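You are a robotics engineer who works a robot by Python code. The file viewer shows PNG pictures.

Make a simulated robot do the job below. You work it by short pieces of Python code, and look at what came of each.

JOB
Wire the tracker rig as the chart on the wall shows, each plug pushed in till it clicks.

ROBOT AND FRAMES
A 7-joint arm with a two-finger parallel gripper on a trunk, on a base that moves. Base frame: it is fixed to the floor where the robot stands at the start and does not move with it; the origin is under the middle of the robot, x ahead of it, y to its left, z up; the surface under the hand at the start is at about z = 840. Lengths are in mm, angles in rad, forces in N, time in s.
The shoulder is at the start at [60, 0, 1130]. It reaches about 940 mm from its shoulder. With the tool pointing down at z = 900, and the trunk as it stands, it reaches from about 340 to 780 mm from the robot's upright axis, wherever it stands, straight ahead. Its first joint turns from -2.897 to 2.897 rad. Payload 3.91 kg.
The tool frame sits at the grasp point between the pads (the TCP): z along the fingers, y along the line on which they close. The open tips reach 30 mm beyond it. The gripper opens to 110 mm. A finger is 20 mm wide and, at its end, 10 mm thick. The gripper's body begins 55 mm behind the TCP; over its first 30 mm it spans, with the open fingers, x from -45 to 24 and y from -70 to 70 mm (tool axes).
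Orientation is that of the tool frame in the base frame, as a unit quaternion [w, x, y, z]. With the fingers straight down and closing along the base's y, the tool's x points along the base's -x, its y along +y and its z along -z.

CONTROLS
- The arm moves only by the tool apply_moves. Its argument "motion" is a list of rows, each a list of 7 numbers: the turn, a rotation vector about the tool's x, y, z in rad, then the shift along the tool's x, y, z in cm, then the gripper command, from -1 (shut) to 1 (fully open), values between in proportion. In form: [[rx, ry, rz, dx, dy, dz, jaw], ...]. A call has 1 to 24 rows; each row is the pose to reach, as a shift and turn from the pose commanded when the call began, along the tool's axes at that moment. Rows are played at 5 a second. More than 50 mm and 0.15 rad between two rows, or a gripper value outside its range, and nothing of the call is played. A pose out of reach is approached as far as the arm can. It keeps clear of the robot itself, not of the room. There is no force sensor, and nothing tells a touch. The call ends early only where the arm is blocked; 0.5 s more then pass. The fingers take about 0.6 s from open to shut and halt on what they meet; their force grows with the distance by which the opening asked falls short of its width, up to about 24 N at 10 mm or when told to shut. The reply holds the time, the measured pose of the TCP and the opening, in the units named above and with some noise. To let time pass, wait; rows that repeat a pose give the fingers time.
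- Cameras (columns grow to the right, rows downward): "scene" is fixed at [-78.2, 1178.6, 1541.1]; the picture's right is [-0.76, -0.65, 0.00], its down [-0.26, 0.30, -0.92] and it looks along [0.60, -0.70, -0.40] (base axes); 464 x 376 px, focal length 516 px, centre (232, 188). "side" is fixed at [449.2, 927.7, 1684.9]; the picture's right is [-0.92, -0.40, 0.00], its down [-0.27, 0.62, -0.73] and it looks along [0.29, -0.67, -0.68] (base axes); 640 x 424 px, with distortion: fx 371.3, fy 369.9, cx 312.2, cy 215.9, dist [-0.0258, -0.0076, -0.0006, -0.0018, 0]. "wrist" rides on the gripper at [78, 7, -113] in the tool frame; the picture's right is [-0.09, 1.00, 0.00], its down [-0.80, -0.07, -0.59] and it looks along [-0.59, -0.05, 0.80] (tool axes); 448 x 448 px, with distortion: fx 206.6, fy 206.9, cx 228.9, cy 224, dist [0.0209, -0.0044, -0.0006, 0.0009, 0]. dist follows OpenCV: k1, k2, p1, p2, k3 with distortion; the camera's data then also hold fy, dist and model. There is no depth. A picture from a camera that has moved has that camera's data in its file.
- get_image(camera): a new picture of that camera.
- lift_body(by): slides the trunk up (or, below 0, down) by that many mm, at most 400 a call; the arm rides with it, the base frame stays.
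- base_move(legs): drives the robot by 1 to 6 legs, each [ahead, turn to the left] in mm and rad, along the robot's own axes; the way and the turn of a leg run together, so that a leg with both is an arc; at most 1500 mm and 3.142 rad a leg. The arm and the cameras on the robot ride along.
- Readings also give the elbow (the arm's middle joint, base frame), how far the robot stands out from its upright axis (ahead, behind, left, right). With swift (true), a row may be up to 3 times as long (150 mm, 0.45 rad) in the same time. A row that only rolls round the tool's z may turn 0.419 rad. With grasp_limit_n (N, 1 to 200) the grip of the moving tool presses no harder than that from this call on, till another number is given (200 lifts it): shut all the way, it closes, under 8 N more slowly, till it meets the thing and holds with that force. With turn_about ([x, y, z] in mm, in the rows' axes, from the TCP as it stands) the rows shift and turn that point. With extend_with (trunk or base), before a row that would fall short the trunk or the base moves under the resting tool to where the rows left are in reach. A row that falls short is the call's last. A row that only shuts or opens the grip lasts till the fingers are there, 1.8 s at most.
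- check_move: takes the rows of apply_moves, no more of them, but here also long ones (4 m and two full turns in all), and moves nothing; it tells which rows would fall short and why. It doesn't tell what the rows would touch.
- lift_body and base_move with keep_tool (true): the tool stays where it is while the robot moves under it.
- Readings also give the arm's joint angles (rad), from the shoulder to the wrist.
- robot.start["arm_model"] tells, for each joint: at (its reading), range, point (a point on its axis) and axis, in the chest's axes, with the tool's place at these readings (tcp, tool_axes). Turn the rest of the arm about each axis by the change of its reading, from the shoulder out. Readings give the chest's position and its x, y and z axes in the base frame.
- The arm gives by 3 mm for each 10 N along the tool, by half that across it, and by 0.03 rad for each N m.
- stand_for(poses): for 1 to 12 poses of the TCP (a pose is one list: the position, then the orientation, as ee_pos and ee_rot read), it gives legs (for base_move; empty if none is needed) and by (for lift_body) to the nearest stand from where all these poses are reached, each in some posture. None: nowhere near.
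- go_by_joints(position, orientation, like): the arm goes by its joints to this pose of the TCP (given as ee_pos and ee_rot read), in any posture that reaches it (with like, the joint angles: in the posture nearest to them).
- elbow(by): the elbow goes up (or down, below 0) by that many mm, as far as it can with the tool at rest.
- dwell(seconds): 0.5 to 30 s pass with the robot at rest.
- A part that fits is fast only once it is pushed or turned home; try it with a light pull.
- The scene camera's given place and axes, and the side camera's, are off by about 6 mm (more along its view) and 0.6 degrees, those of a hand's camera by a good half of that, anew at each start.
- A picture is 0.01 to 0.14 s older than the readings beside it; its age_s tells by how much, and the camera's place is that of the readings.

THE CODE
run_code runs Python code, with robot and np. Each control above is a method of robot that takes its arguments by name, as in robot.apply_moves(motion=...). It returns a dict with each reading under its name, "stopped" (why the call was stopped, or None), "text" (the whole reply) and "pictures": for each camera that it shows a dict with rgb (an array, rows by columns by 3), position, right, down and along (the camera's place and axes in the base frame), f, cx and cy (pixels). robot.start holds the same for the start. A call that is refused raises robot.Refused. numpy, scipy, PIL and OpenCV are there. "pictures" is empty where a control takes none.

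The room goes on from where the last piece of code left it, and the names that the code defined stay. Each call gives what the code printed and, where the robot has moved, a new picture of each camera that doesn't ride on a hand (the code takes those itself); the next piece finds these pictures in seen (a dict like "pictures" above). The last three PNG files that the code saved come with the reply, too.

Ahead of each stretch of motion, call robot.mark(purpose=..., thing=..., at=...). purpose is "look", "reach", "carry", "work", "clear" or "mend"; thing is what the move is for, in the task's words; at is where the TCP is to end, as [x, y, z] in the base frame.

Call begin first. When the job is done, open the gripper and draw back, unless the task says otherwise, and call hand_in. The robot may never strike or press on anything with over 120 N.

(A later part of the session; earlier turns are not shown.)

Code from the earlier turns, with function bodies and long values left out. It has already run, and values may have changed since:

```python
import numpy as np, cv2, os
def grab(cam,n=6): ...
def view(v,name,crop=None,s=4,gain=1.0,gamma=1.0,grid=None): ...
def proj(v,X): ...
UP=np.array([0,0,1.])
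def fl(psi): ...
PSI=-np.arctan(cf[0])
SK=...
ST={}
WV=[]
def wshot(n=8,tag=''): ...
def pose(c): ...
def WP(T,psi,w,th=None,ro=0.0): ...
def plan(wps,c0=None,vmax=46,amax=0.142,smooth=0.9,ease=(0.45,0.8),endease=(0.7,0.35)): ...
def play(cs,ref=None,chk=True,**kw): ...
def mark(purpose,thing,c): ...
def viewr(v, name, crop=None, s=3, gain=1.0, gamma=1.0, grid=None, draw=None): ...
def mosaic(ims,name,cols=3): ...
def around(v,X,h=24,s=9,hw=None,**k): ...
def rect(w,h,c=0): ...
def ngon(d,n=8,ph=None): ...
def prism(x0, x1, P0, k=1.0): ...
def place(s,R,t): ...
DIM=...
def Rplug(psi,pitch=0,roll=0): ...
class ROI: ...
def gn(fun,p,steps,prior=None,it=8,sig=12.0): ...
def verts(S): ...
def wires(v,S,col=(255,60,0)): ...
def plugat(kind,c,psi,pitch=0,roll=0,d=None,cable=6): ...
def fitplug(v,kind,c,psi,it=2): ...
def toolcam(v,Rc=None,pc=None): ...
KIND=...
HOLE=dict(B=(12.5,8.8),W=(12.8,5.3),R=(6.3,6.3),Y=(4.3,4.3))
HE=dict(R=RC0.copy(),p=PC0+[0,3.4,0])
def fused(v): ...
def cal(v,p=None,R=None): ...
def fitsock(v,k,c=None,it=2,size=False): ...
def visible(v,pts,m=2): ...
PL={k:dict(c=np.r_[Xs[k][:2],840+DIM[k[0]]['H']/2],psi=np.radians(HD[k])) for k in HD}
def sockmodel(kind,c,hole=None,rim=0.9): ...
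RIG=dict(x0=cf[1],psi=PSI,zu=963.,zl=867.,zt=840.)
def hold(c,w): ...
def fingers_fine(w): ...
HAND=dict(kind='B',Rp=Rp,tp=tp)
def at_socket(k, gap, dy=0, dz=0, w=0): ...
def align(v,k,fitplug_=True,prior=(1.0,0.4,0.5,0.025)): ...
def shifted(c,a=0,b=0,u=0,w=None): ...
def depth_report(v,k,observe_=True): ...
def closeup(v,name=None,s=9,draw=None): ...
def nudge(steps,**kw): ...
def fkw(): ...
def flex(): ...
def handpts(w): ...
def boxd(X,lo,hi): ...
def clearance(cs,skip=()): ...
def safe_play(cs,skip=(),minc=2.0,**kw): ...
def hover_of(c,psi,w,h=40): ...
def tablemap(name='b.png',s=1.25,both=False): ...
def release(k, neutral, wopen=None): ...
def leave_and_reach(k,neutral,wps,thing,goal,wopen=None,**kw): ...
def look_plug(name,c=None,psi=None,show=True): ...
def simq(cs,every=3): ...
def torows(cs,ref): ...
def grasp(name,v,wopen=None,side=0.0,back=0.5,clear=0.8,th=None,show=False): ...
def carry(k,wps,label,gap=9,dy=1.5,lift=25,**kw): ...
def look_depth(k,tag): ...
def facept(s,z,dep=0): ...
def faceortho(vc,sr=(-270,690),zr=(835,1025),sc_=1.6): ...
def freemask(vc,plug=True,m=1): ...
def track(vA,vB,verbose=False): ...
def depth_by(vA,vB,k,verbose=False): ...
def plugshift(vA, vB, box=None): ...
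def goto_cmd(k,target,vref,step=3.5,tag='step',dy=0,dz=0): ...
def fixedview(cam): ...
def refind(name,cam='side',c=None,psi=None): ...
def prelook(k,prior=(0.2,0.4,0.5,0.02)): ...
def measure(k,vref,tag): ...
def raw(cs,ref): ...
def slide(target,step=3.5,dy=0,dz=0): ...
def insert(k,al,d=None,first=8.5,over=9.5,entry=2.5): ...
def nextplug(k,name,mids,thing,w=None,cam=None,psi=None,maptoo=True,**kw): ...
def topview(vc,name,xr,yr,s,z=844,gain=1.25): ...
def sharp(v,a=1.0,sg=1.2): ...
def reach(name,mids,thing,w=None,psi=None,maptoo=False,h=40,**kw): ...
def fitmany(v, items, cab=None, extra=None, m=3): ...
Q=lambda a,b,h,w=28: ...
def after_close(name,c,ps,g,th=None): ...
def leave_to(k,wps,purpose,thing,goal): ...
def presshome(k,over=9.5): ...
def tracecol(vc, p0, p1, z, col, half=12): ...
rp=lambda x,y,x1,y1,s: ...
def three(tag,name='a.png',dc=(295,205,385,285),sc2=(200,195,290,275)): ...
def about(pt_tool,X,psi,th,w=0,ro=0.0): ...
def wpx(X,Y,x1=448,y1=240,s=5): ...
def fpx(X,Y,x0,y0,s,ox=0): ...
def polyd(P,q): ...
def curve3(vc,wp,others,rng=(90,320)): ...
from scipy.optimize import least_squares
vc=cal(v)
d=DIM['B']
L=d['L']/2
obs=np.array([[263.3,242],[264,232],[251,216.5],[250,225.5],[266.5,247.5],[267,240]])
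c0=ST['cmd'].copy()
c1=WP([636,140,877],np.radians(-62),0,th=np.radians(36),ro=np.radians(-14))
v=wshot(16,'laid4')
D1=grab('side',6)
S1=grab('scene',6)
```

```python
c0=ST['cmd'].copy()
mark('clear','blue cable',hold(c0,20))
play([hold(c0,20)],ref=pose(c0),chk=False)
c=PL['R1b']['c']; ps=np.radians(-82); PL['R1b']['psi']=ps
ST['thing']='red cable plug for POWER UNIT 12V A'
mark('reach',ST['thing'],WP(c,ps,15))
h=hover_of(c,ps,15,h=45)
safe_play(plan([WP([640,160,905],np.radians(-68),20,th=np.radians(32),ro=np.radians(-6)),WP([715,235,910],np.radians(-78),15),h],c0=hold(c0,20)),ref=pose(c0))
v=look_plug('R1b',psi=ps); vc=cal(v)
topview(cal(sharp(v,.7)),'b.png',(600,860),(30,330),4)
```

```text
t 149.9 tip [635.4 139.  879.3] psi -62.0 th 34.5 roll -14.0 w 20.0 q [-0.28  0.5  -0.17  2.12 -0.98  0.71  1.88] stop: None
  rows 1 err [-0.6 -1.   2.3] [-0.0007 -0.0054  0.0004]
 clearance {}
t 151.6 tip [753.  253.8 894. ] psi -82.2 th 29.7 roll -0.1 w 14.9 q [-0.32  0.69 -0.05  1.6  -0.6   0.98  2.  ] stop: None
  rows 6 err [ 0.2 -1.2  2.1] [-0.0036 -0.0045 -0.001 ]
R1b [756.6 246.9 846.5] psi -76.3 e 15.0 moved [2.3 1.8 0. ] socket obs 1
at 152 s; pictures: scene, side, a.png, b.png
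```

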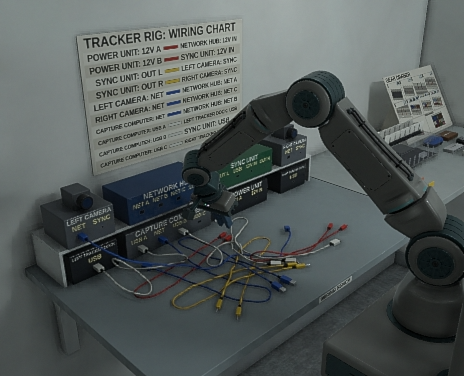

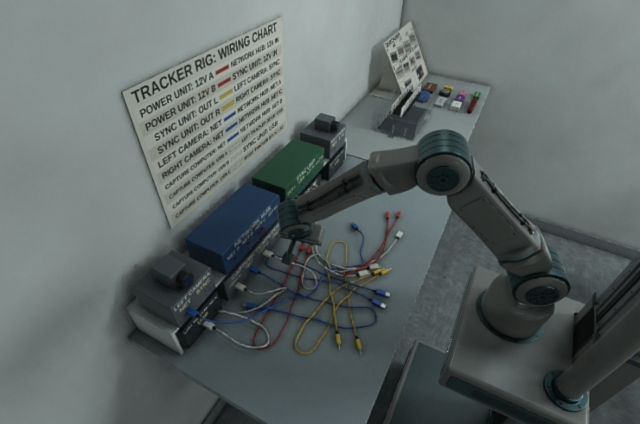

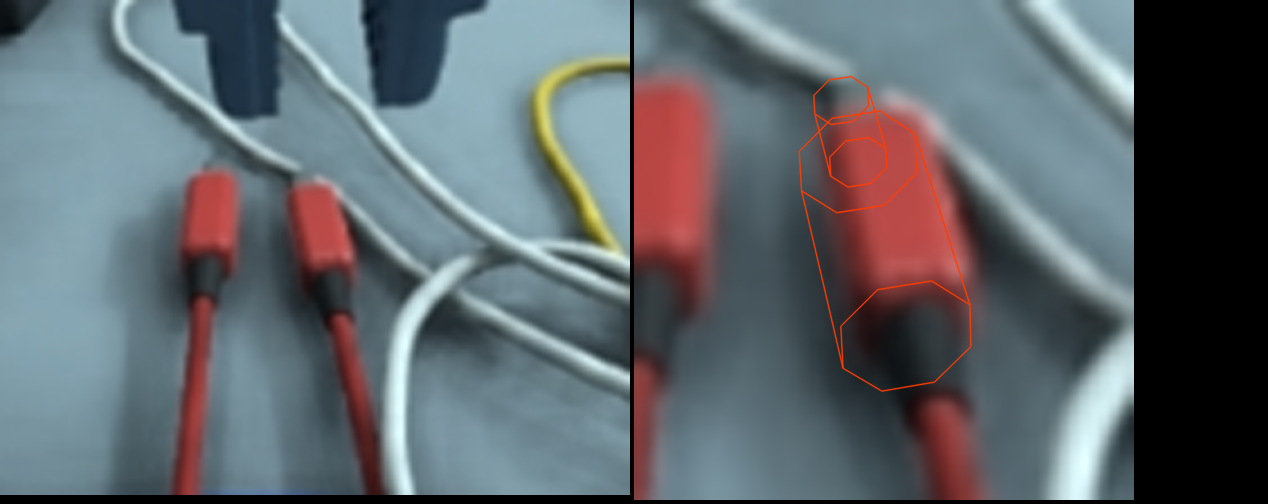

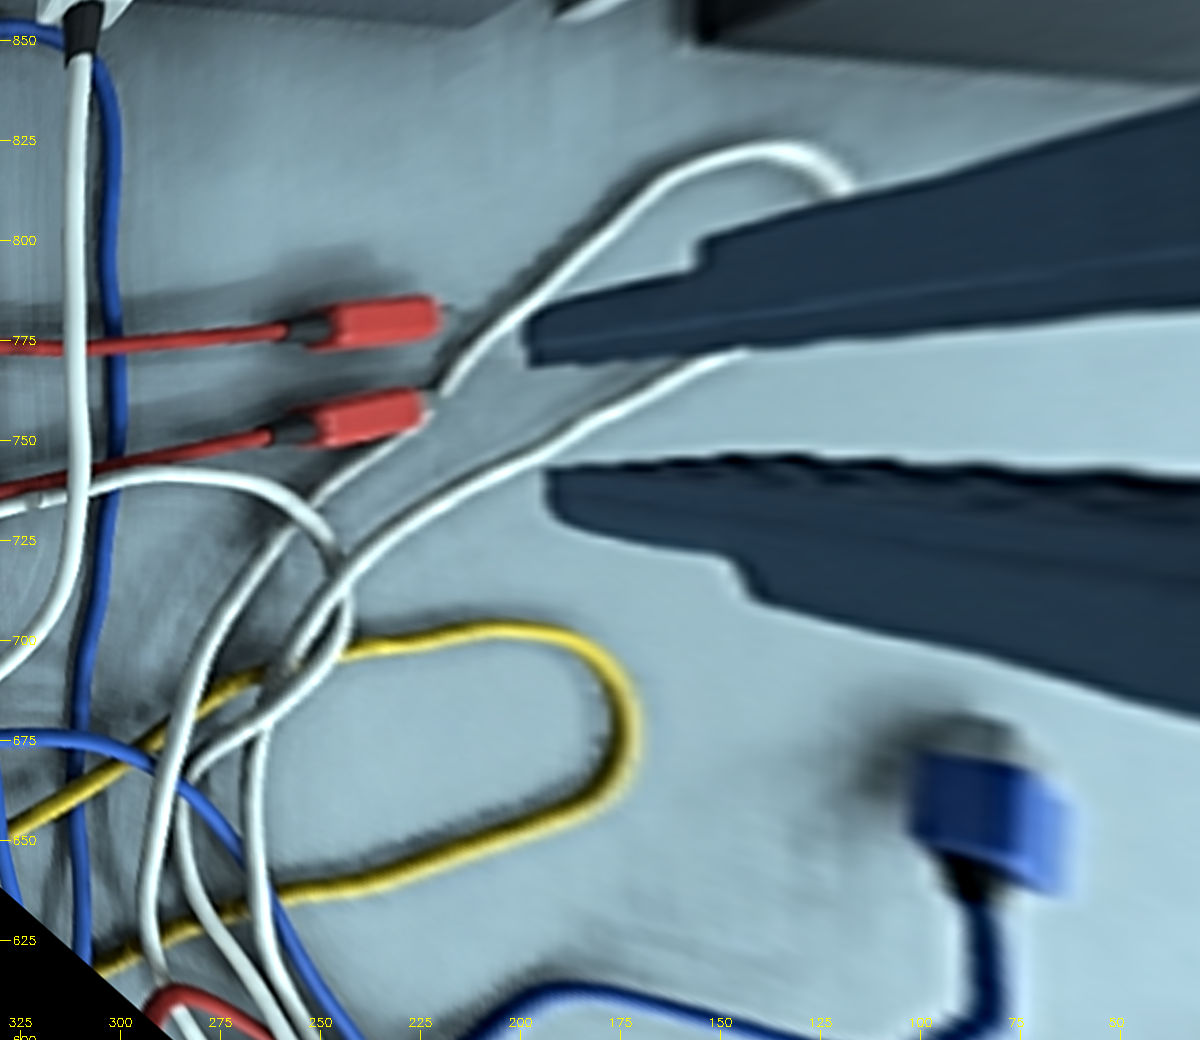

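```python
v=WV[-1]; vc=cal(v)
def chroma(a,kind):
    if kind=='R': return a[...,0]-0.5*(a[...,1]+a[...,2])
    if kind=='Y': return 0.5*(a[...,0]+a[...,1])-a[...,2]
    if kind=='B': return a[...,2]-0.5*(a[...,0]+a[...,1])
mosaic([around(sharp(vc,.7),0.5*(PL['R1b']['c']+PL['R1a']['c']),34,13,gain=1.4)],'a.png',1)
```

```text
at 152 s; pictures: a.png
```

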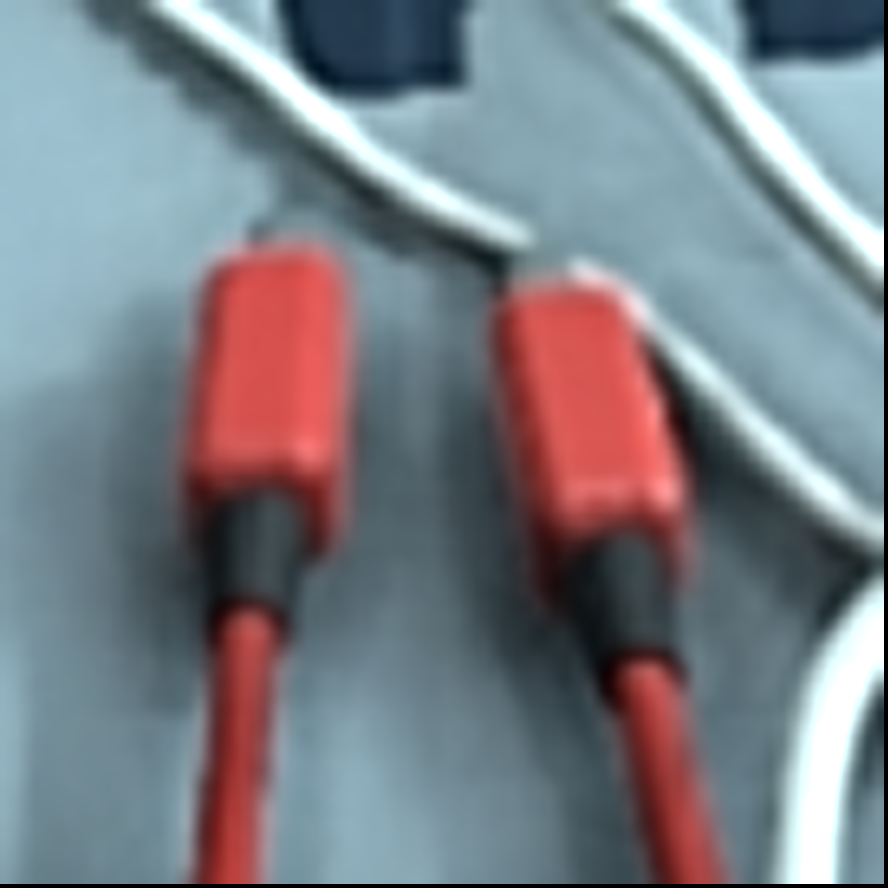

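```python
def plugmodel(kind,d=None,cable=6):
    d=d or DIM[kind]; L=d['L']/2
    body=rect(d['W'],d['H'],d['c']) if 'c' in d else ngon(d['W'])
    tip=rect(d['tw'],d['th'],0.6) if kind in 'BW' else ngon(d['tw'])
    S=[prism(-L,L,body),prism(L,L+d['tl'],tip)]
    S.append(dict(prism(-L-d['bl'],-L,ngon(d['bd']*0.72),1/0.72),one=True))
    if cable: S.append(dict(prism(-L-d['bl']-cable,-L-d['bl'],ngon(4.0)),one=True))
    return S
def croi(v,kind,pts,m=3,blur=0.95,lum=0.12):
    ro=ROI(v,pts,m=m,blur=blur,ss=4); ch=chroma(ro.img,kind); ro.img=np.c_[ch,ch,ro.img.mean(1)*lum]; return ro
def fitsize(v,kind,c,psi,d0):
    def dd(p): return dict(d0,L=p[3],W=p[4],H=p[4],c=p[5],bl=p[6],bd=p[7])
    ro=croi(v,kind,verts(plugat(kind,c,psi,cable=4)),m=4)
    p,e,sd=gn(lambda p:ro.resid(plugat(kind,[p[0],p[1],RIG['zt']+p[4]/2],p[2],d=dd(p),cable=12),ao=False),[c[0],c[1],psi,d0['L'],d0['W'],2.0,d0['bl'],d0['bd']],[.3,.3,.02,.5,.3,.3,.5,.3],[5,5,.3,3,2,1,2,1],it=15)
    return p,e,sd,dd(p)
ims=[]
for n,c,ps in (('R1a',(778,240),-86),('R1b',(755,244),-77)):
    p,e,sd,d=fitsize(vc,'R',np.r_[c,846.4],np.radians(ps),DIM['R']); print(n,np.round(p,2),np.degrees(p[2]),e,np.round(sd,2))
    cc=np.r_[p[:2],RIG['zt']+p[4]/2]; ims.append(around(vc,cc,25,16,gain=1.3,draw=wires(vc,plugat('R',cc,p[2],d=d))))
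mosaic(ims,'a.png',2); print(HOLE)
```

```text
R1a [778.62 241.91  -1.48  23.76  10.58   2.36   8.72   7.08] -84.76628034041775 3.7536381240455574 [0.11 0.31 0.01 0.43 0.2  0.29 0.51 0.76]
R1b [755.17 246.52  -1.36  23.43  11.08   1.91   8.64   7.24] -77.67662402248517 4.388043461048822 [0.13 0.36 0.01 0.36 0.29 0.31 0.46 0.73]
{'B': (12.6, 8.7), 'W': (13.0, 5.3), 'R': (6.3, 6.3), 'Y': (4.3, 4.3)}
at 152 s; pictures: a.png
```

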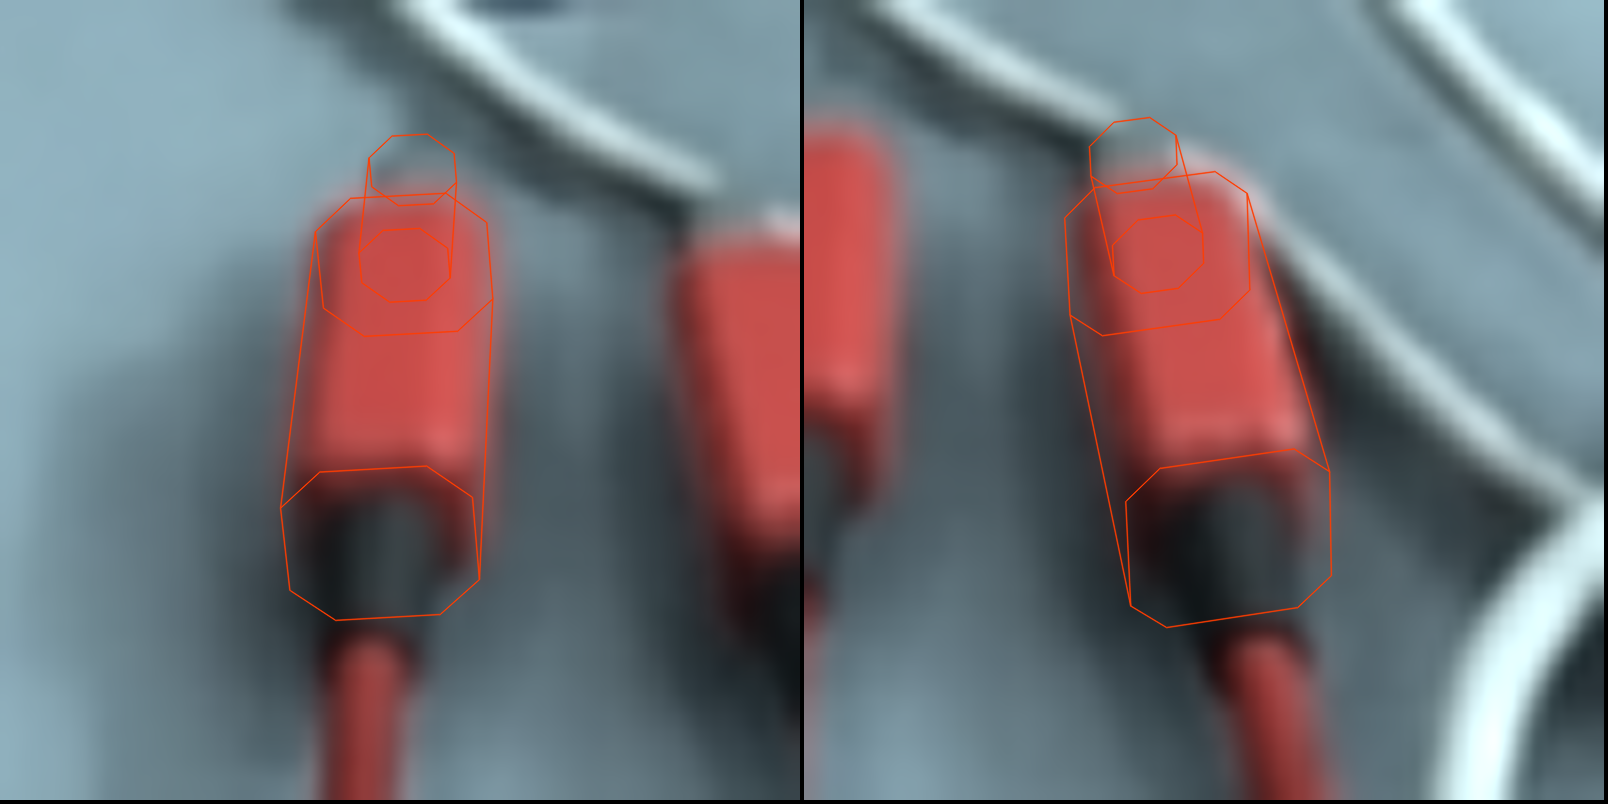

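```python
DIM['R'].update(L=23.6,W=10.5,H=10.5,c=1.8,bl=9.2,bd=7.0)
_fitplug0=fitplug
def fitplug(v,kind,c,psi,it=2):
    if kind not in 'RY': return _fitplug0(v,kind,c,psi,it)
    p=np.r_[c[:2],psi]; z=c[2]
    for i in range(it):
        sc_=np.linalg.norm(c-v['position'])/v['f']
        ro=croi(v,kind,verts(plugat(kind,[p[0],p[1],z],p[2],cable=3)),m=6 if i==0 and it>1 else 3,blur=1.6 if i==0 and it>1 else 0.95)
        p,e,sd=gn(lambda p:ro.resid(plugat(kind,[p[0],p[1],z],p[2],cable=10),ao=False),p,[0.5*sc_,0.5*sc_,0.03*sc_])
    return np.r_[p[:2],z],p[2],e
ims=[]
for i in (65,55,70):
    w=cal(WV[i]); c,ps,e=fitplug(w,'R',np.r_[778.6,241.9,RIG['zt']+5.25],np.radians(-85)); print(WV[i]['tag'],np.round(c,1),np.degrees(ps),e)
    ims.append(around(sharp(w,.7),c+fl(ps)[0]*6,24,13,gain=1.3,draw=wires(w,plugat('R',c,ps))))
mosaic(ims,'a.png',3)
```

```text
r2 [774.  241.8 846.1] -93.6318531839725 15.449189298040961
hover B3 cord [778.2 241.3 846.1] -65.48429867138816 14.097230595877889
r7 [776.9 240.4 846.1] -95.44725310336536 18.12244578968504
at 152 s; pictures: a.png
```

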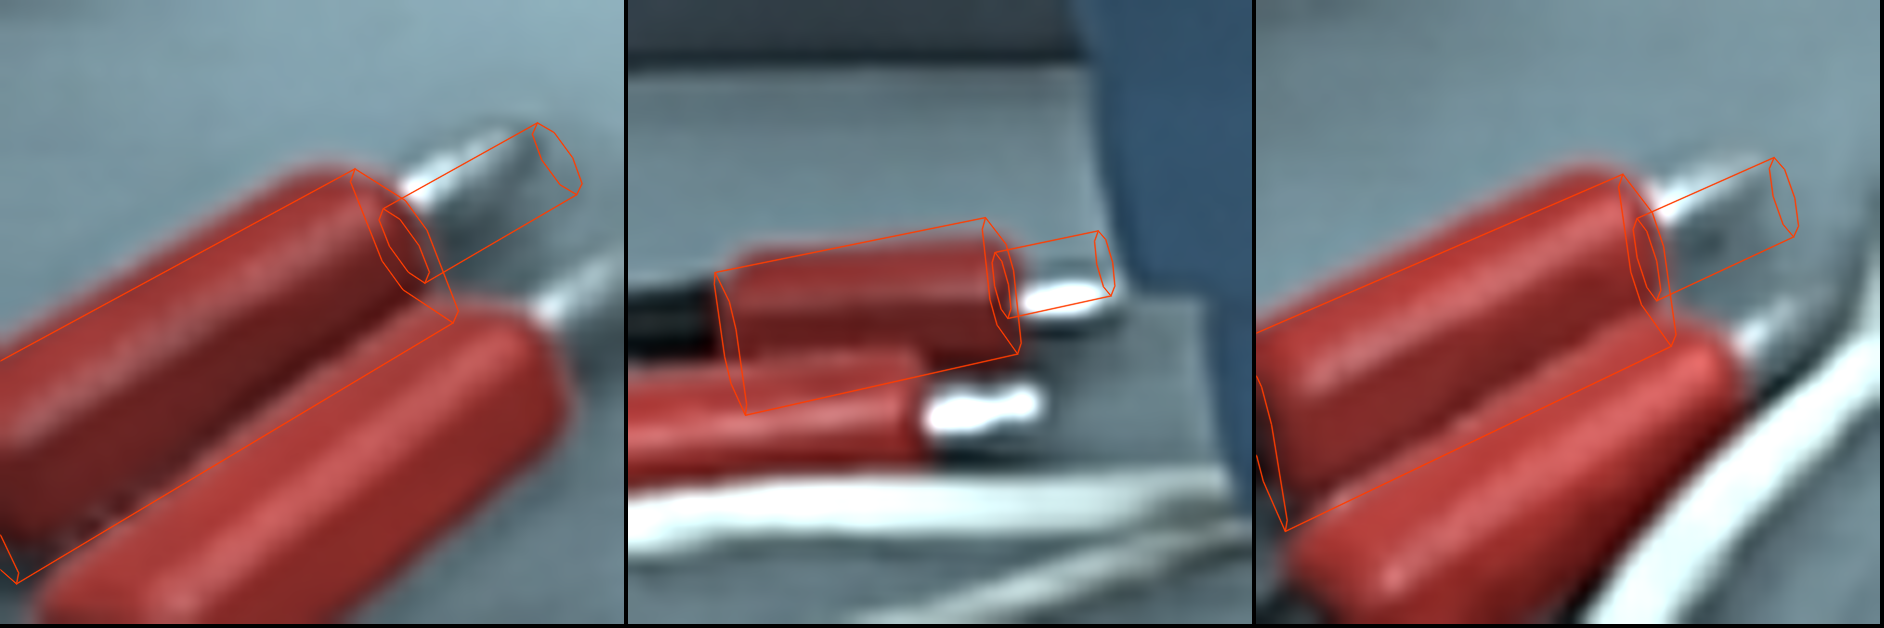

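```python
PL['R1b']=dict(c=np.r_[755.1,246.5,RIG['zt']+5.25],psi=np.radians(-77.7)); PL['R1a']=dict(c=np.r_[778.6,241.9,RIG['zt']+5.25],psi=np.radians(-84.8))
print(fitplug(vc,'R',PL['R1b']['c'],PL['R1b']['psi'],it=1))
v=grasp('R1b',WV[-1],wopen=15,side=-0.8,back=1.0,clear=1.4)
tc=toolcam(v,HE['R'],HE['p'])
mosaic([viewr(v,None,(170,140,280,250),6,1.4,0.9),closeup(v,s=10,draw=wires(tc,[place(s,HAND['Rp'],HAND['tp']) for s in plugmodel('R')]))],'a.png',2)
```

```text
(array([755.23982316, 245.73703942, 846.05505958]), np.float64(-1.357176260813563), np.float64(4.534032561676245))
 clearance {'table_f': (1.4, 5)}
t 153.2 tip [753.1 246.3 846.8] psi -77.7 th 30.2 roll -0.1 w 10.0 q [-0.32  0.74 -0.07  1.66 -0.66  0.85  2.02] stop: None
  rows 6 err [-1.2 -0.3 -0.4] [ 0.0016  0.003  -0.0022]
 tp [-0.    0.   31.48]
 in hand d(along,across,up,pitch) [-0.923 -0.039 -0.181 -0.057] sd [0.663 0.129 0.38  0.011] e 10.4
at 153 s; pictures: scene, side, a.png
```

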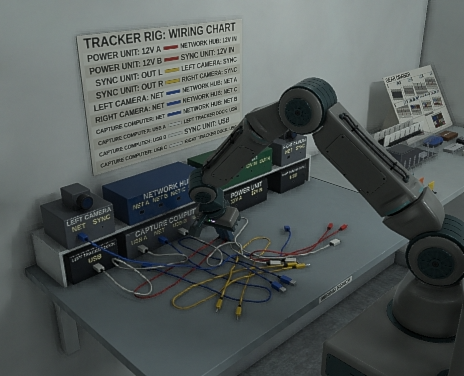

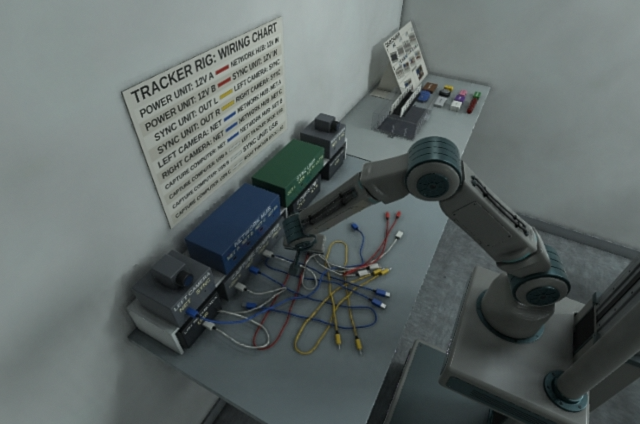

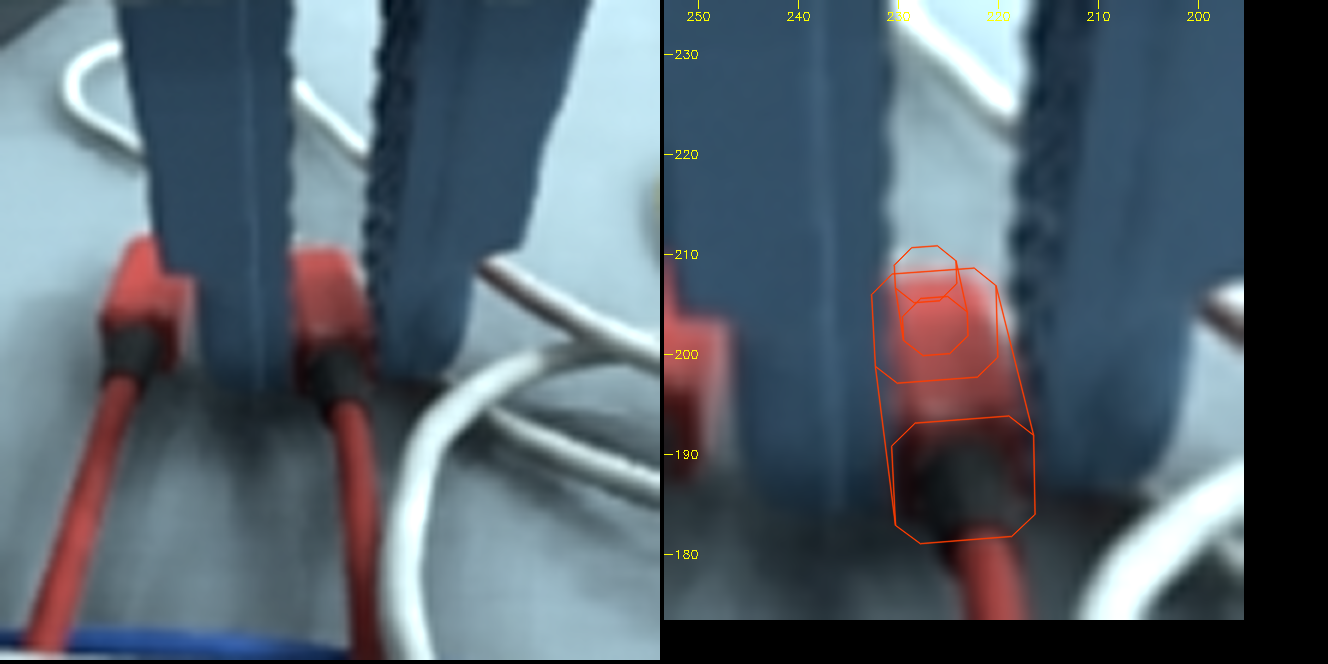

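```python
al=carry('PA',[WP([760,190,888],np.radians(-62),0),WP([772,120,880],np.radians(-25),0)],'red cable to POWER UNIT 12V A',lift=24)
tablemap(s=1.0)
```

```text
clearance {'table_f': (13.8, 0)}
t 156.1 tip [814.5  99.3 868.8] psi -4.9 th 30.5 roll 0.0 w 10.0 q [ 0.59  0.74  0.54  1.74 -0.84  0.3   0.49] stop: None
  rows 12 err [ 0.5 -2.2  0.1] [-0.0019  0.0058  0.0004]
pre PA | CC 0.8/0.1, PB 3.0/0.7
 localized [-1.43 -0.3   0.06] [-0.4  0.   0.8] rms 0.92
 plug d(along,across,up,pitch) [ 0.004  0.179 -0.107 -0.008] socket d(y,z) [-0.49  2.02] sd [0.19 0.08 0.2  0.01 0.57 0.46] e 6.6
 socket-tip (ahead,left,up): map [10.01  0.65  0.46] picture [10.01 -0.02  2.76]
 elbow [416.9, 97.6, 1289.9]
at 156 s; pictures: scene, side, a.png, b.png
```

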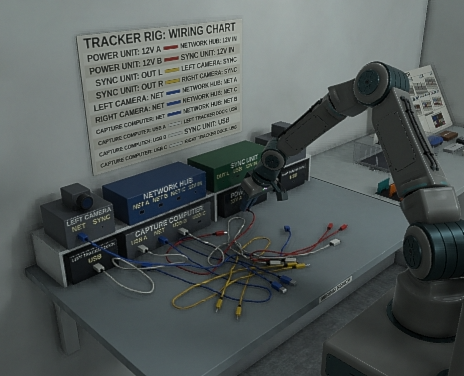

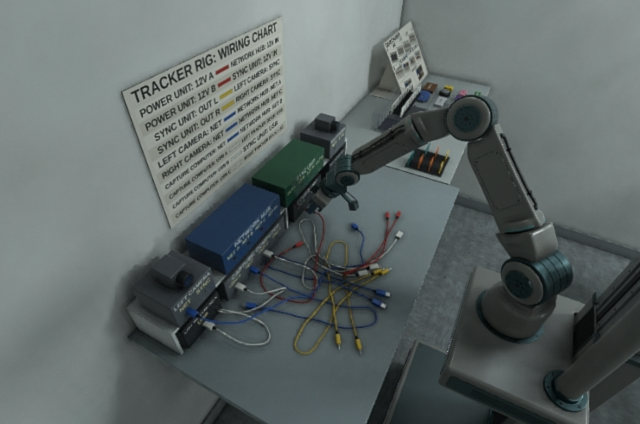

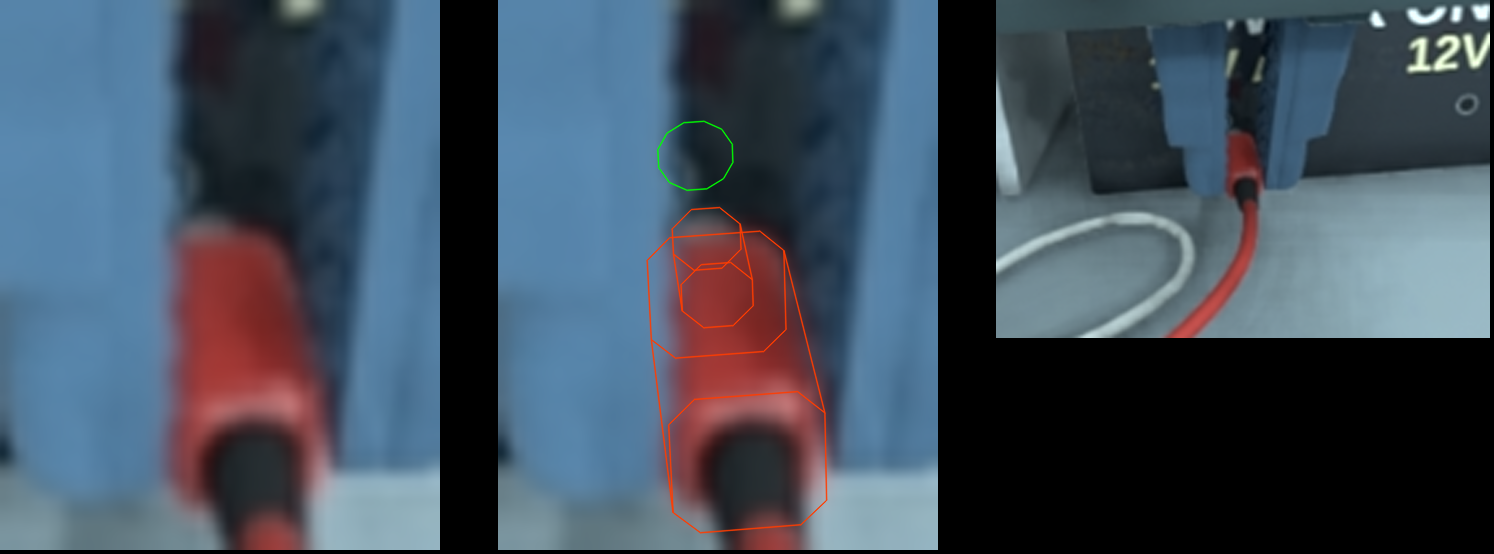

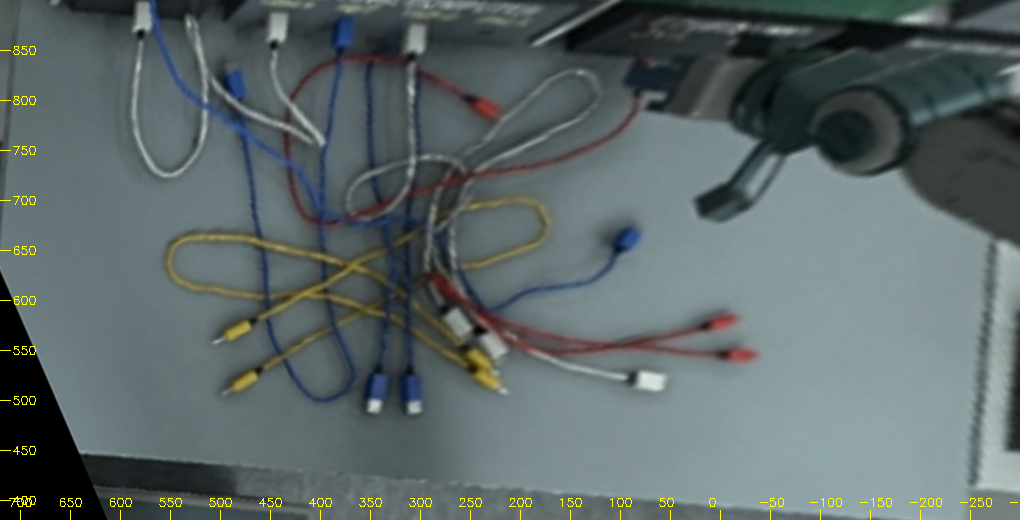

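```python
v=al['v']; vc=cal(v); f,l=fl(PSI); ims=[]
for i in (64,65,66,67,68,69,71,72,len(WV)-1):
    w=WV[i]; wc=cal(w,*fused(w))
    for k in ('PA','PB','CC'):
        uv=proj(wc,SK[k])
        if 10<uv[0]<438 and 10<uv[1]<245 and visible(wc,verts(sockmodel(KIND[k],SK[k]))):
            c,e,sd=fitsock(wc,k); print(w['tag'],k,'dist %.0f'%np.linalg.norm(SK[k]-wc['position']),np.round([(c-SK[k])@l,(c-SK[k])[2]],2),'ray',np.round(np.array([f,l,UP])@(SK[k]-wc['position'])),round(e,1),np.round(sd,2))
            if i in (64,66,69,len(WV)-1) and k!='CC':
                sm=sockmodel('R',SK[k])[0]; ims.append(around(sharp(wc,.5),SK[k],10,20,gain=2.0,draw=[(proj(wc,np.vstack([sm['A'],sm['A'][:1]])),(0,255,0))]))
sm=sockmodel('R',SK['PA'])[0]; ims.append(around(sharp(vc,.5),SK['PA'],10,20,gain=2.5,draw=[(proj(vc,np.vstack([sm['A'],sm['A'][:1]])),(0,255,0))]))
mosaic(ims,'a.png',4)
```

```text
r1 PA dist 346 [1.9  0.09] ray [ 307. -117. -111.] 9.4 [0.83 0.86]
r1 PB dist 386 [4.62 0.49] ray [ 307. -207. -111.] 3.4 [0.6  0.55]
r2 PA dist 358 [ 5.57 -0.91] ray [ 291. -177. -108.] 3.0 [0.39 0.42]
r2 PB dist 410 [ 5.28 -0.68] ray [ 291. -267. -108.] 2.0 [1.84 1.46]
r3 PA dist 380 [4.88 0.11] ray [ 321. -189.  -70.] 2.8 [0.63 0.6 ]
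r3 CC dist 331 [-0.31 -0.01] ray [321. -34. -70.] 4.4 [0.16 0.11]
r4 PA dist 381 [ 4.46 -0.1 ] ray [ 320. -190.  -83.] 2.7 [0.69 0.62]
r4 CC dist 333 [-0.32 -0.29] ray [320. -35. -83.] 4.7 [0.15 0.11]
r5 PA dist 372 [4.86 0.82] ray [ 310. -186.  -87.] 2.4 [0.74 0.62]
r5 CC dist 324 [0.38 0.62] ray [310. -31. -87.] 4.3 [0.14 0.11]
r6 PA dist 350 [4.9  0.88] ray [ 287. -173.  -99.] 3.6 [0.58 0.64]
r6 CC dist 305 [0.08 1.11] ray [287. -18. -99.] 4.1 [0.13 0.1 ]
r8 PA dist 350 [4.71 0.89] ray [ 287. -173.  -99.] 4.0 [0.48 0.61]
r8 CC dist 305 [0.09 1.12] ray [287. -18. -99.] 4.2 [0.13 0.1 ]
pre PA PB dist 216 [2.26 2.49] ray [ 172. -101.  -84.] 11.4 [0.67 0.69]
pre PA CC dist 240 [-0.68  0.33] ray [172. 144. -84.] 2.9 [0.13 0.09]
at 156 s; pictures: a.png
```

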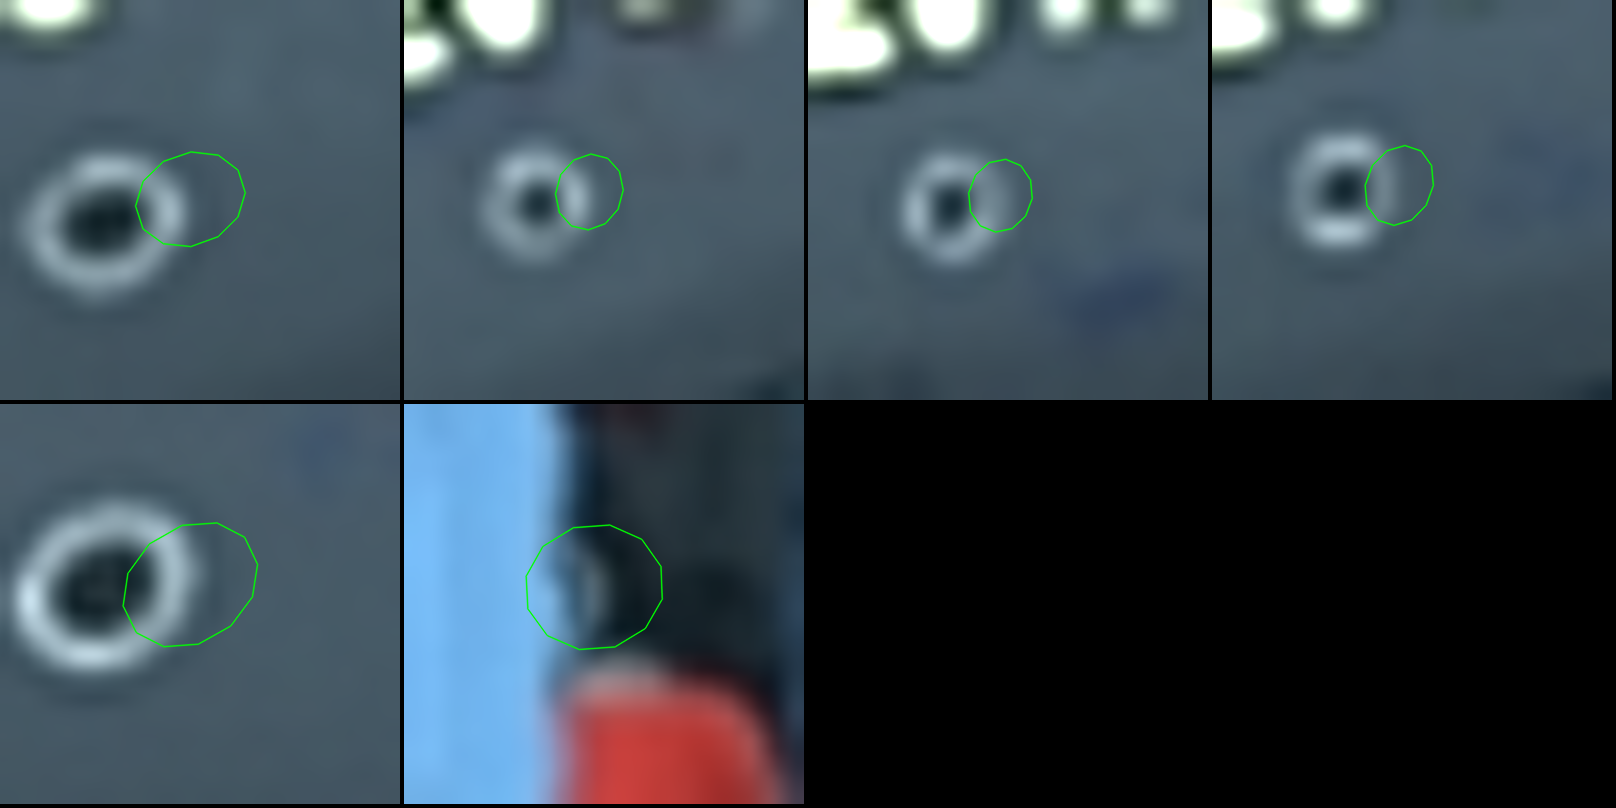

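```python
for k in ('PA','PB'): SK[k]=SK[k]+4.9*l
def sockcheck(keys,idx,shifts=(0,),maxd=520,show=None):
    ims=[]
    for k in keys:
        rows=[]
        for i in idx:
            w=WV[i]; wc=cal(w,*fused(w)); uv=proj(wc,SK[k]); r=np.array([f,l,UP])@(SK[k]-wc['position'])
            if not(8<uv[0]<440 and 8<uv[1]<440) or np.linalg.norm(r)>maxd or (SK[k]-wc['position'])@wc['along']<50 or not visible(wc,verts(sockmodel(KIND[k],SK[k]))): continue
            best=min([fitsock(wc,k,SK[k]+l*s,it=1) for s in shifts],key=lambda t:t[2].max()); c,e,sd=best
            rows.append((np.linalg.norm(r),i)); print(k,i,w['tag'],np.round([(c-SK[k])@l,(c-SK[k])[2]],2),'ray',np.round(r),round(e,1),np.round(sd,2))
        if rows:
            wc=cal(WV[min(rows)[1]],*fused(WV[min(rows)[1]])); sm=sockmodel(KIND[k],SK[k])[0]
            ims.append(around(sharp(wc,.5),SK[k],12,16,gain=2.0,draw=[(proj(wc,np.vstack([sm['A'],sm['A'][:1]])),(0,255,0))]))
    return ims
ims=sockcheck(['PA','PB','H12','SL','SU','S12','SR','RD','RCnet','RCsync'],list(range(50,len(WV))),shifts=(0,5))
mosaic(ims,'b.png',5)
al=prelook('PA')
```

```text
PA 59 lift B3a [ 0.78 -1.44] ray [ 237.   48. -158.] 4.4 [0.1  0.14]
PA 60 B3a free [0.17 0.39] ray [ 307. -112. -111.] 2.7 [0.26 0.31]
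PA 61 B3a held [0.17 0.39] ray [ 307. -112. -111.] 2.8 [0.26 0.3 ]
PA 62 r0 [0.17 0.39] ray [ 307. -112. -111.] 2.7 [0.27 0.32]
PA 63 r0 [0.17 0.4 ] ray [ 307. -112. -111.] 2.7 [0.26 0.31]
PA 64 r1 [0.17 0.4 ] ray [ 307. -112. -111.] 2.8 [0.26 0.32]
PA 65 r2 [ 0.69 -0.92] ray [ 291. -172. -108.] 3.0 [0.37 0.43]
PA 66 r3 [0. 0.] ray [ 321. -184.  -70.] 2.9 [0.63 0.67]
PA 67 r4 [-0.44 -0.03] ray [ 320. -185.  -83.] 2.7 [0.71 0.63]
PA 68 r5 [-0.04  0.83] ray [ 310. -181.  -87.] 2.4 [0.73 0.62]
PA 69 r6 [-0.17  1.04] ray [ 287. -168.  -99.] 3.1 [0.47 0.61]
PA 70 r7 [-0.19  1.04] ray [ 287. -168.  -99.] 3.1 [0.5  0.62]
PA 71 r8 [-0.02  0.99] ray [ 287. -168.  -99.] 3.8 [0.55 0.67]
PB 55 hover B3 cord [1.63 0.22] ray [ 287. -149.  -75.] 3.1 [0.27 0.26]
PB 60 B3a free [-0.09  0.44] ray [ 307. -202. -111.] 3.7 [0.63 0.64]
PB 61 B3a held [-0.09  0.45] ray [ 307. -202. -111.] 3.7 [0.64 0.63]
PB 62 r0 [-0.21  0.68] ray [ 307. -202. -111.] 3.2 [0.64 0.57]
PB 63 r0 [-0.15  0.66] ray [ 307. -202. -111.] 3.2 [0.62 0.56]
PB 64 r1 [-0.25  0.58] ray [ 307. -202. -111.] 3.3 [0.61 0.55]
PB 65 r2 [ 3.79 -2.8 ] ray [ 291. -262. -108.] 3.0 [1.72 1.74]
PB 78 pre PA [-0.79  0.12] ray [172. -96. -84.] 3.9 [0.14 0.16]
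H12 66 r3 [-0.28  0.27] ray [321. -24.  26.] 4.0 [0.12 0.14]
H12 67 r4 [-0.15  0.05] ray [320. -25.  13.] 3.8 [0.13 0.15]
H12 68 r5 [0.46 1.08] ray [310. -21.   9.] 3.9 [0.11 0.13]
H12 69 r6 [0.1  1.27] ray [287.  -8.  -4.] 4.4 [0.1  0.11]
H12 70 r7 [0.09 1.27] ray [287.  -8.  -4.] 4.4 [0.1  0.11]
H12 71 r8 [0.09 1.27] ray [287.  -8.  -4.] 4.5 [0.09 0.11]
SL 59 lift B3a [ 0.77 -0.67] ray [237. 103. -62.] 2.9 [0.12 0.13]
SU 60 B3a free [-0.13  0.6 ] ray [ 307. -117.  -15.] 7.6 [0.19 0.13]
SU 61 B3a held [-0.14  0.59] ray [ 307. -117.  -15.] 7.7 [0.19 0.13]
SU 62 r0 [-0.14  0.59] ray [ 307. -117.  -15.] 7.5 [0.19 0.14]
SU 63 r0 [-0.14  0.59] ray [ 307. -117.  -15.] 7.6 [0.19 0.13]
SU 64 r1 [-0.14  0.59] ray [ 307. -117.  -15.] 7.7 [0.19 0.13]
pre PA | CC 0.8/0.1, PB 0.8/0.2
 localized [ 0.07  0.62 -0.2 ] [-0.   0.  -0.4] rms 0.07
 plug d(along,across,up,pitch) [-0.002  0.181 -0.15  -0.01 ] socket d(y,z) [-0.69  1.18] sd [0.19 0.08 0.21 0.01 0.56 0.49] e 6.4
 socket-tip (ahead,left,up): map [8.59 4.5  0.72] picture [8.59 3.62 2.25]
 elbow [416.9, 97.6, 1289.9]
at 156 s; pictures: b.png, a.png
```

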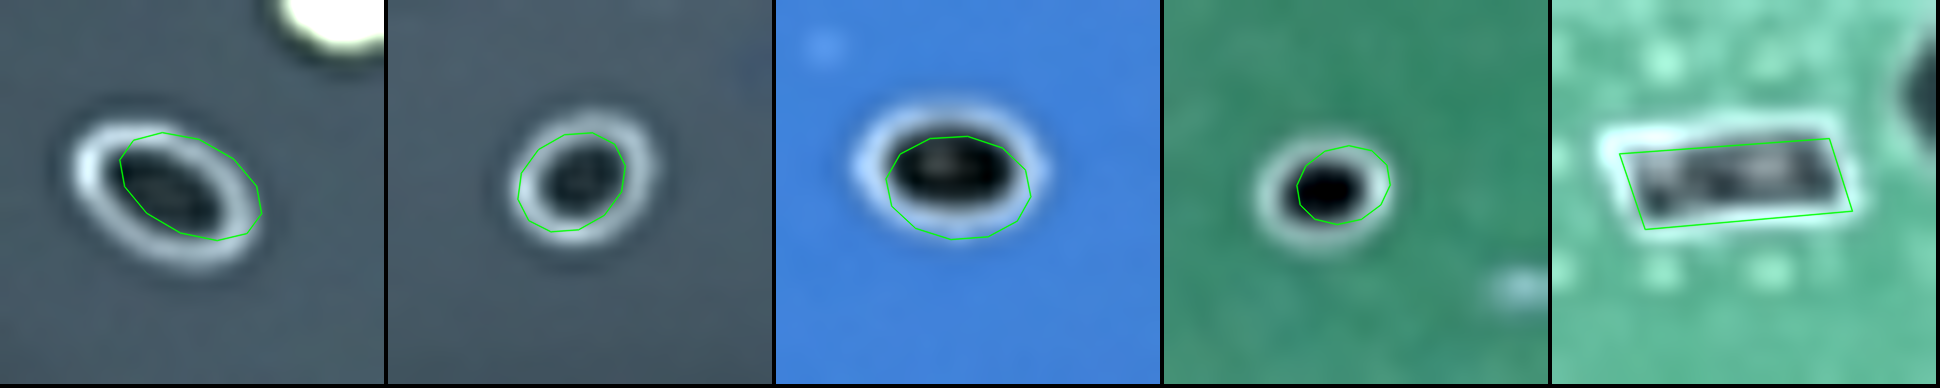

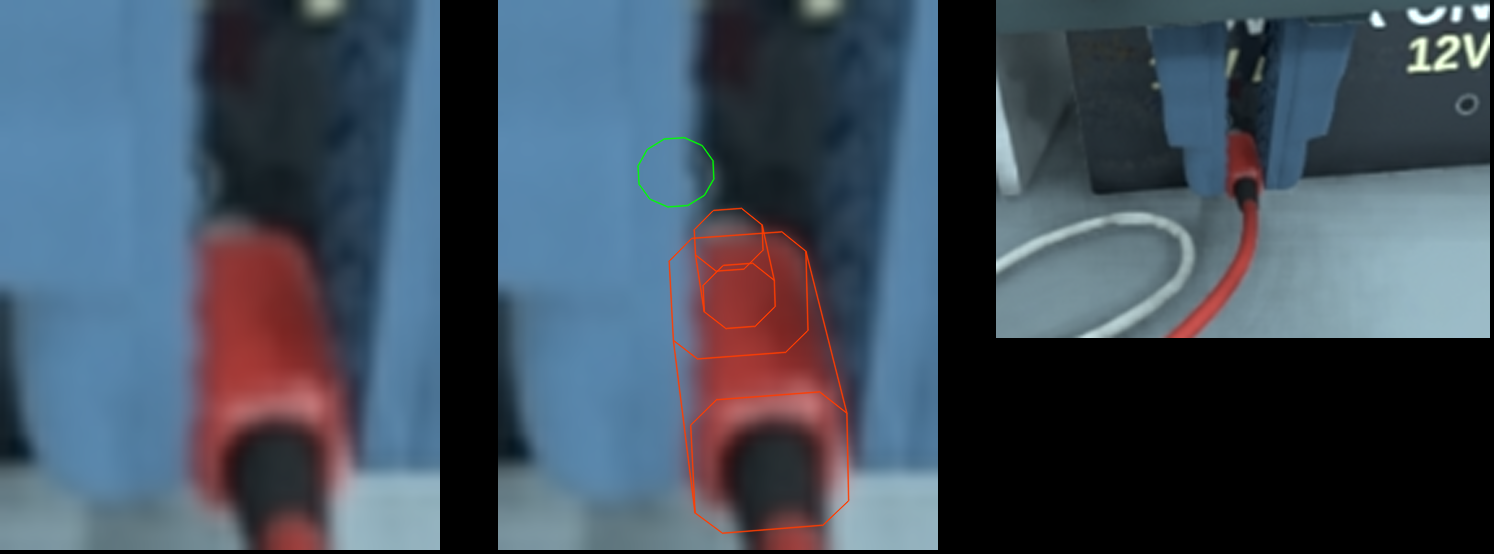

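```python
ok=insert('PA',al,d=(8.6,4.2,1.3)); print(ok)
```

```text
correction [8.6 4.2 1.3]
 in cmd 8.5 depth 3.83 (of 9.5) lag 4.7 left -0.40 up 1.06 | read [-5.7  0.7  0.2] [ -2. -11.   8.] plug px [0.32 0.17] 0.58 w 10.0 
 home cmd 18.5 depth 6.47 (of 9.5) lag 12.0 left -0.29 up 0.47 | read [-12.7   1.6  -0.3] [ -4. -30.   8.] plug px [ 0.23 -0.46] 0.65 w 10.1 
 pull cmd 4.6 depth 6.59 (of 9.5) lag -2.0 left -0.26 up 0.58 | read [ 0.6 -0.   0.5] [-5.  4.  5.] plug px [ 0.11 -0.65] 0.65 w 10.0 
 CHECK IT
False
at 160 s; pictures: scene, side, a.png
```

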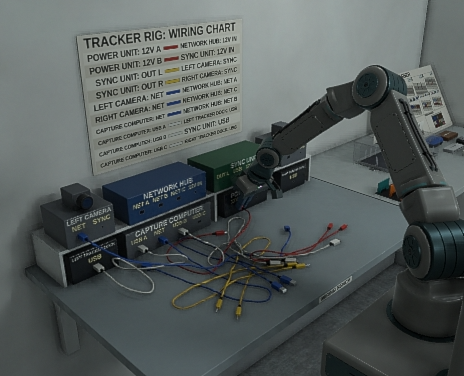

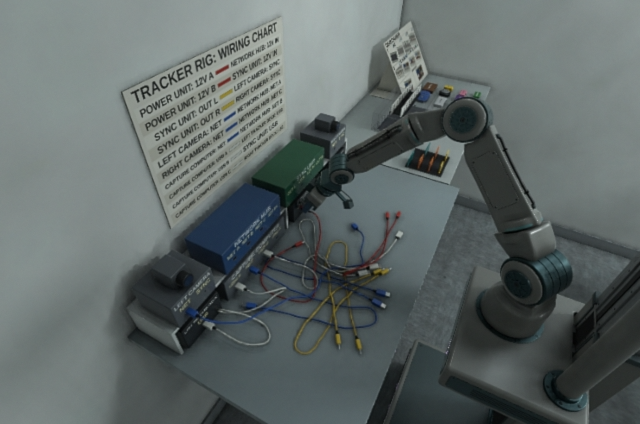

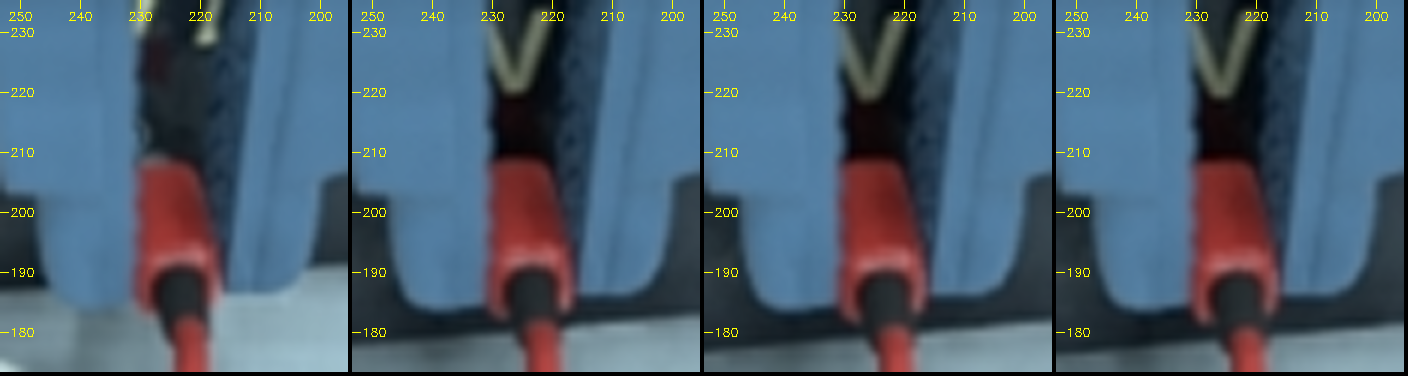

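```python
from scipy.ndimage import map_coordinates as mc
def faceview(wc,k,sr=(-22,22),zr=(-10,34),s=10,gain=1.8,off=0.0):
    f,l=fl(PSI); S,Z=np.meshgrid(np.arange(sr[1],sr[0],-1/s),np.arange(zr[1],zr[0],-1/s))
    X=SK[k]+off*f+S.ravel()[:,None]*l+Z.ravel()[:,None]*UP; uv=proj(wc,X)
    a=np.stack([mc(wc['f32'][...,j],[uv[:,1],uv[:,0]],order=3,mode='nearest') for j in range(3)],-1).reshape(*S.shape,3)
    a=np.ascontiguousarray(np.clip(a*gain,0,255).astype(np.uint8))
    for z in range(int(zr[0])+(5-int(zr[0])%5)%5,int(zr[1]),5):
        Y=int((zr[1]-z)*s); cv2.line(a,(0,Y),(14,Y),(255,255,0),1); cv2.putText(a,str(z),(16,Y+4),0,0.4,(255,255,0),1); cv2.line(a,(a.shape[1]//2-3,Y),(a.shape[1]//2+3,Y),(0,255,255),1)
    return a
vh=WV[-1]; w20=wshot(20,'held PA'); w20['fit']=vh['fit']
ims=[faceview(cal(WV[64],*fused(WV[64])),'PA'),faceview(cal(WV[59],*fused(WV[59])),'PA'),faceview(cal(al['v']),'PB'),faceview(cal(al['v']),'PA',gain=2.5),faceview(cal(WV[-4]),'PA',gain=3),faceview(cal(w20),'PA',gain=3)]
mosaic(ims,'a.png',3)
r=SK['PA']-cal(w20)['position']; print(np.array([f,l,UP])@r,[w['tag'] for w in WV[-5:]])
```

```text
[156.50689233 -10.75955659 -85.72146637] ['pre PA', 'in PA', 'home PA', 'pull PA', 'held PA']
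at 160 s; pictures: a.png
```

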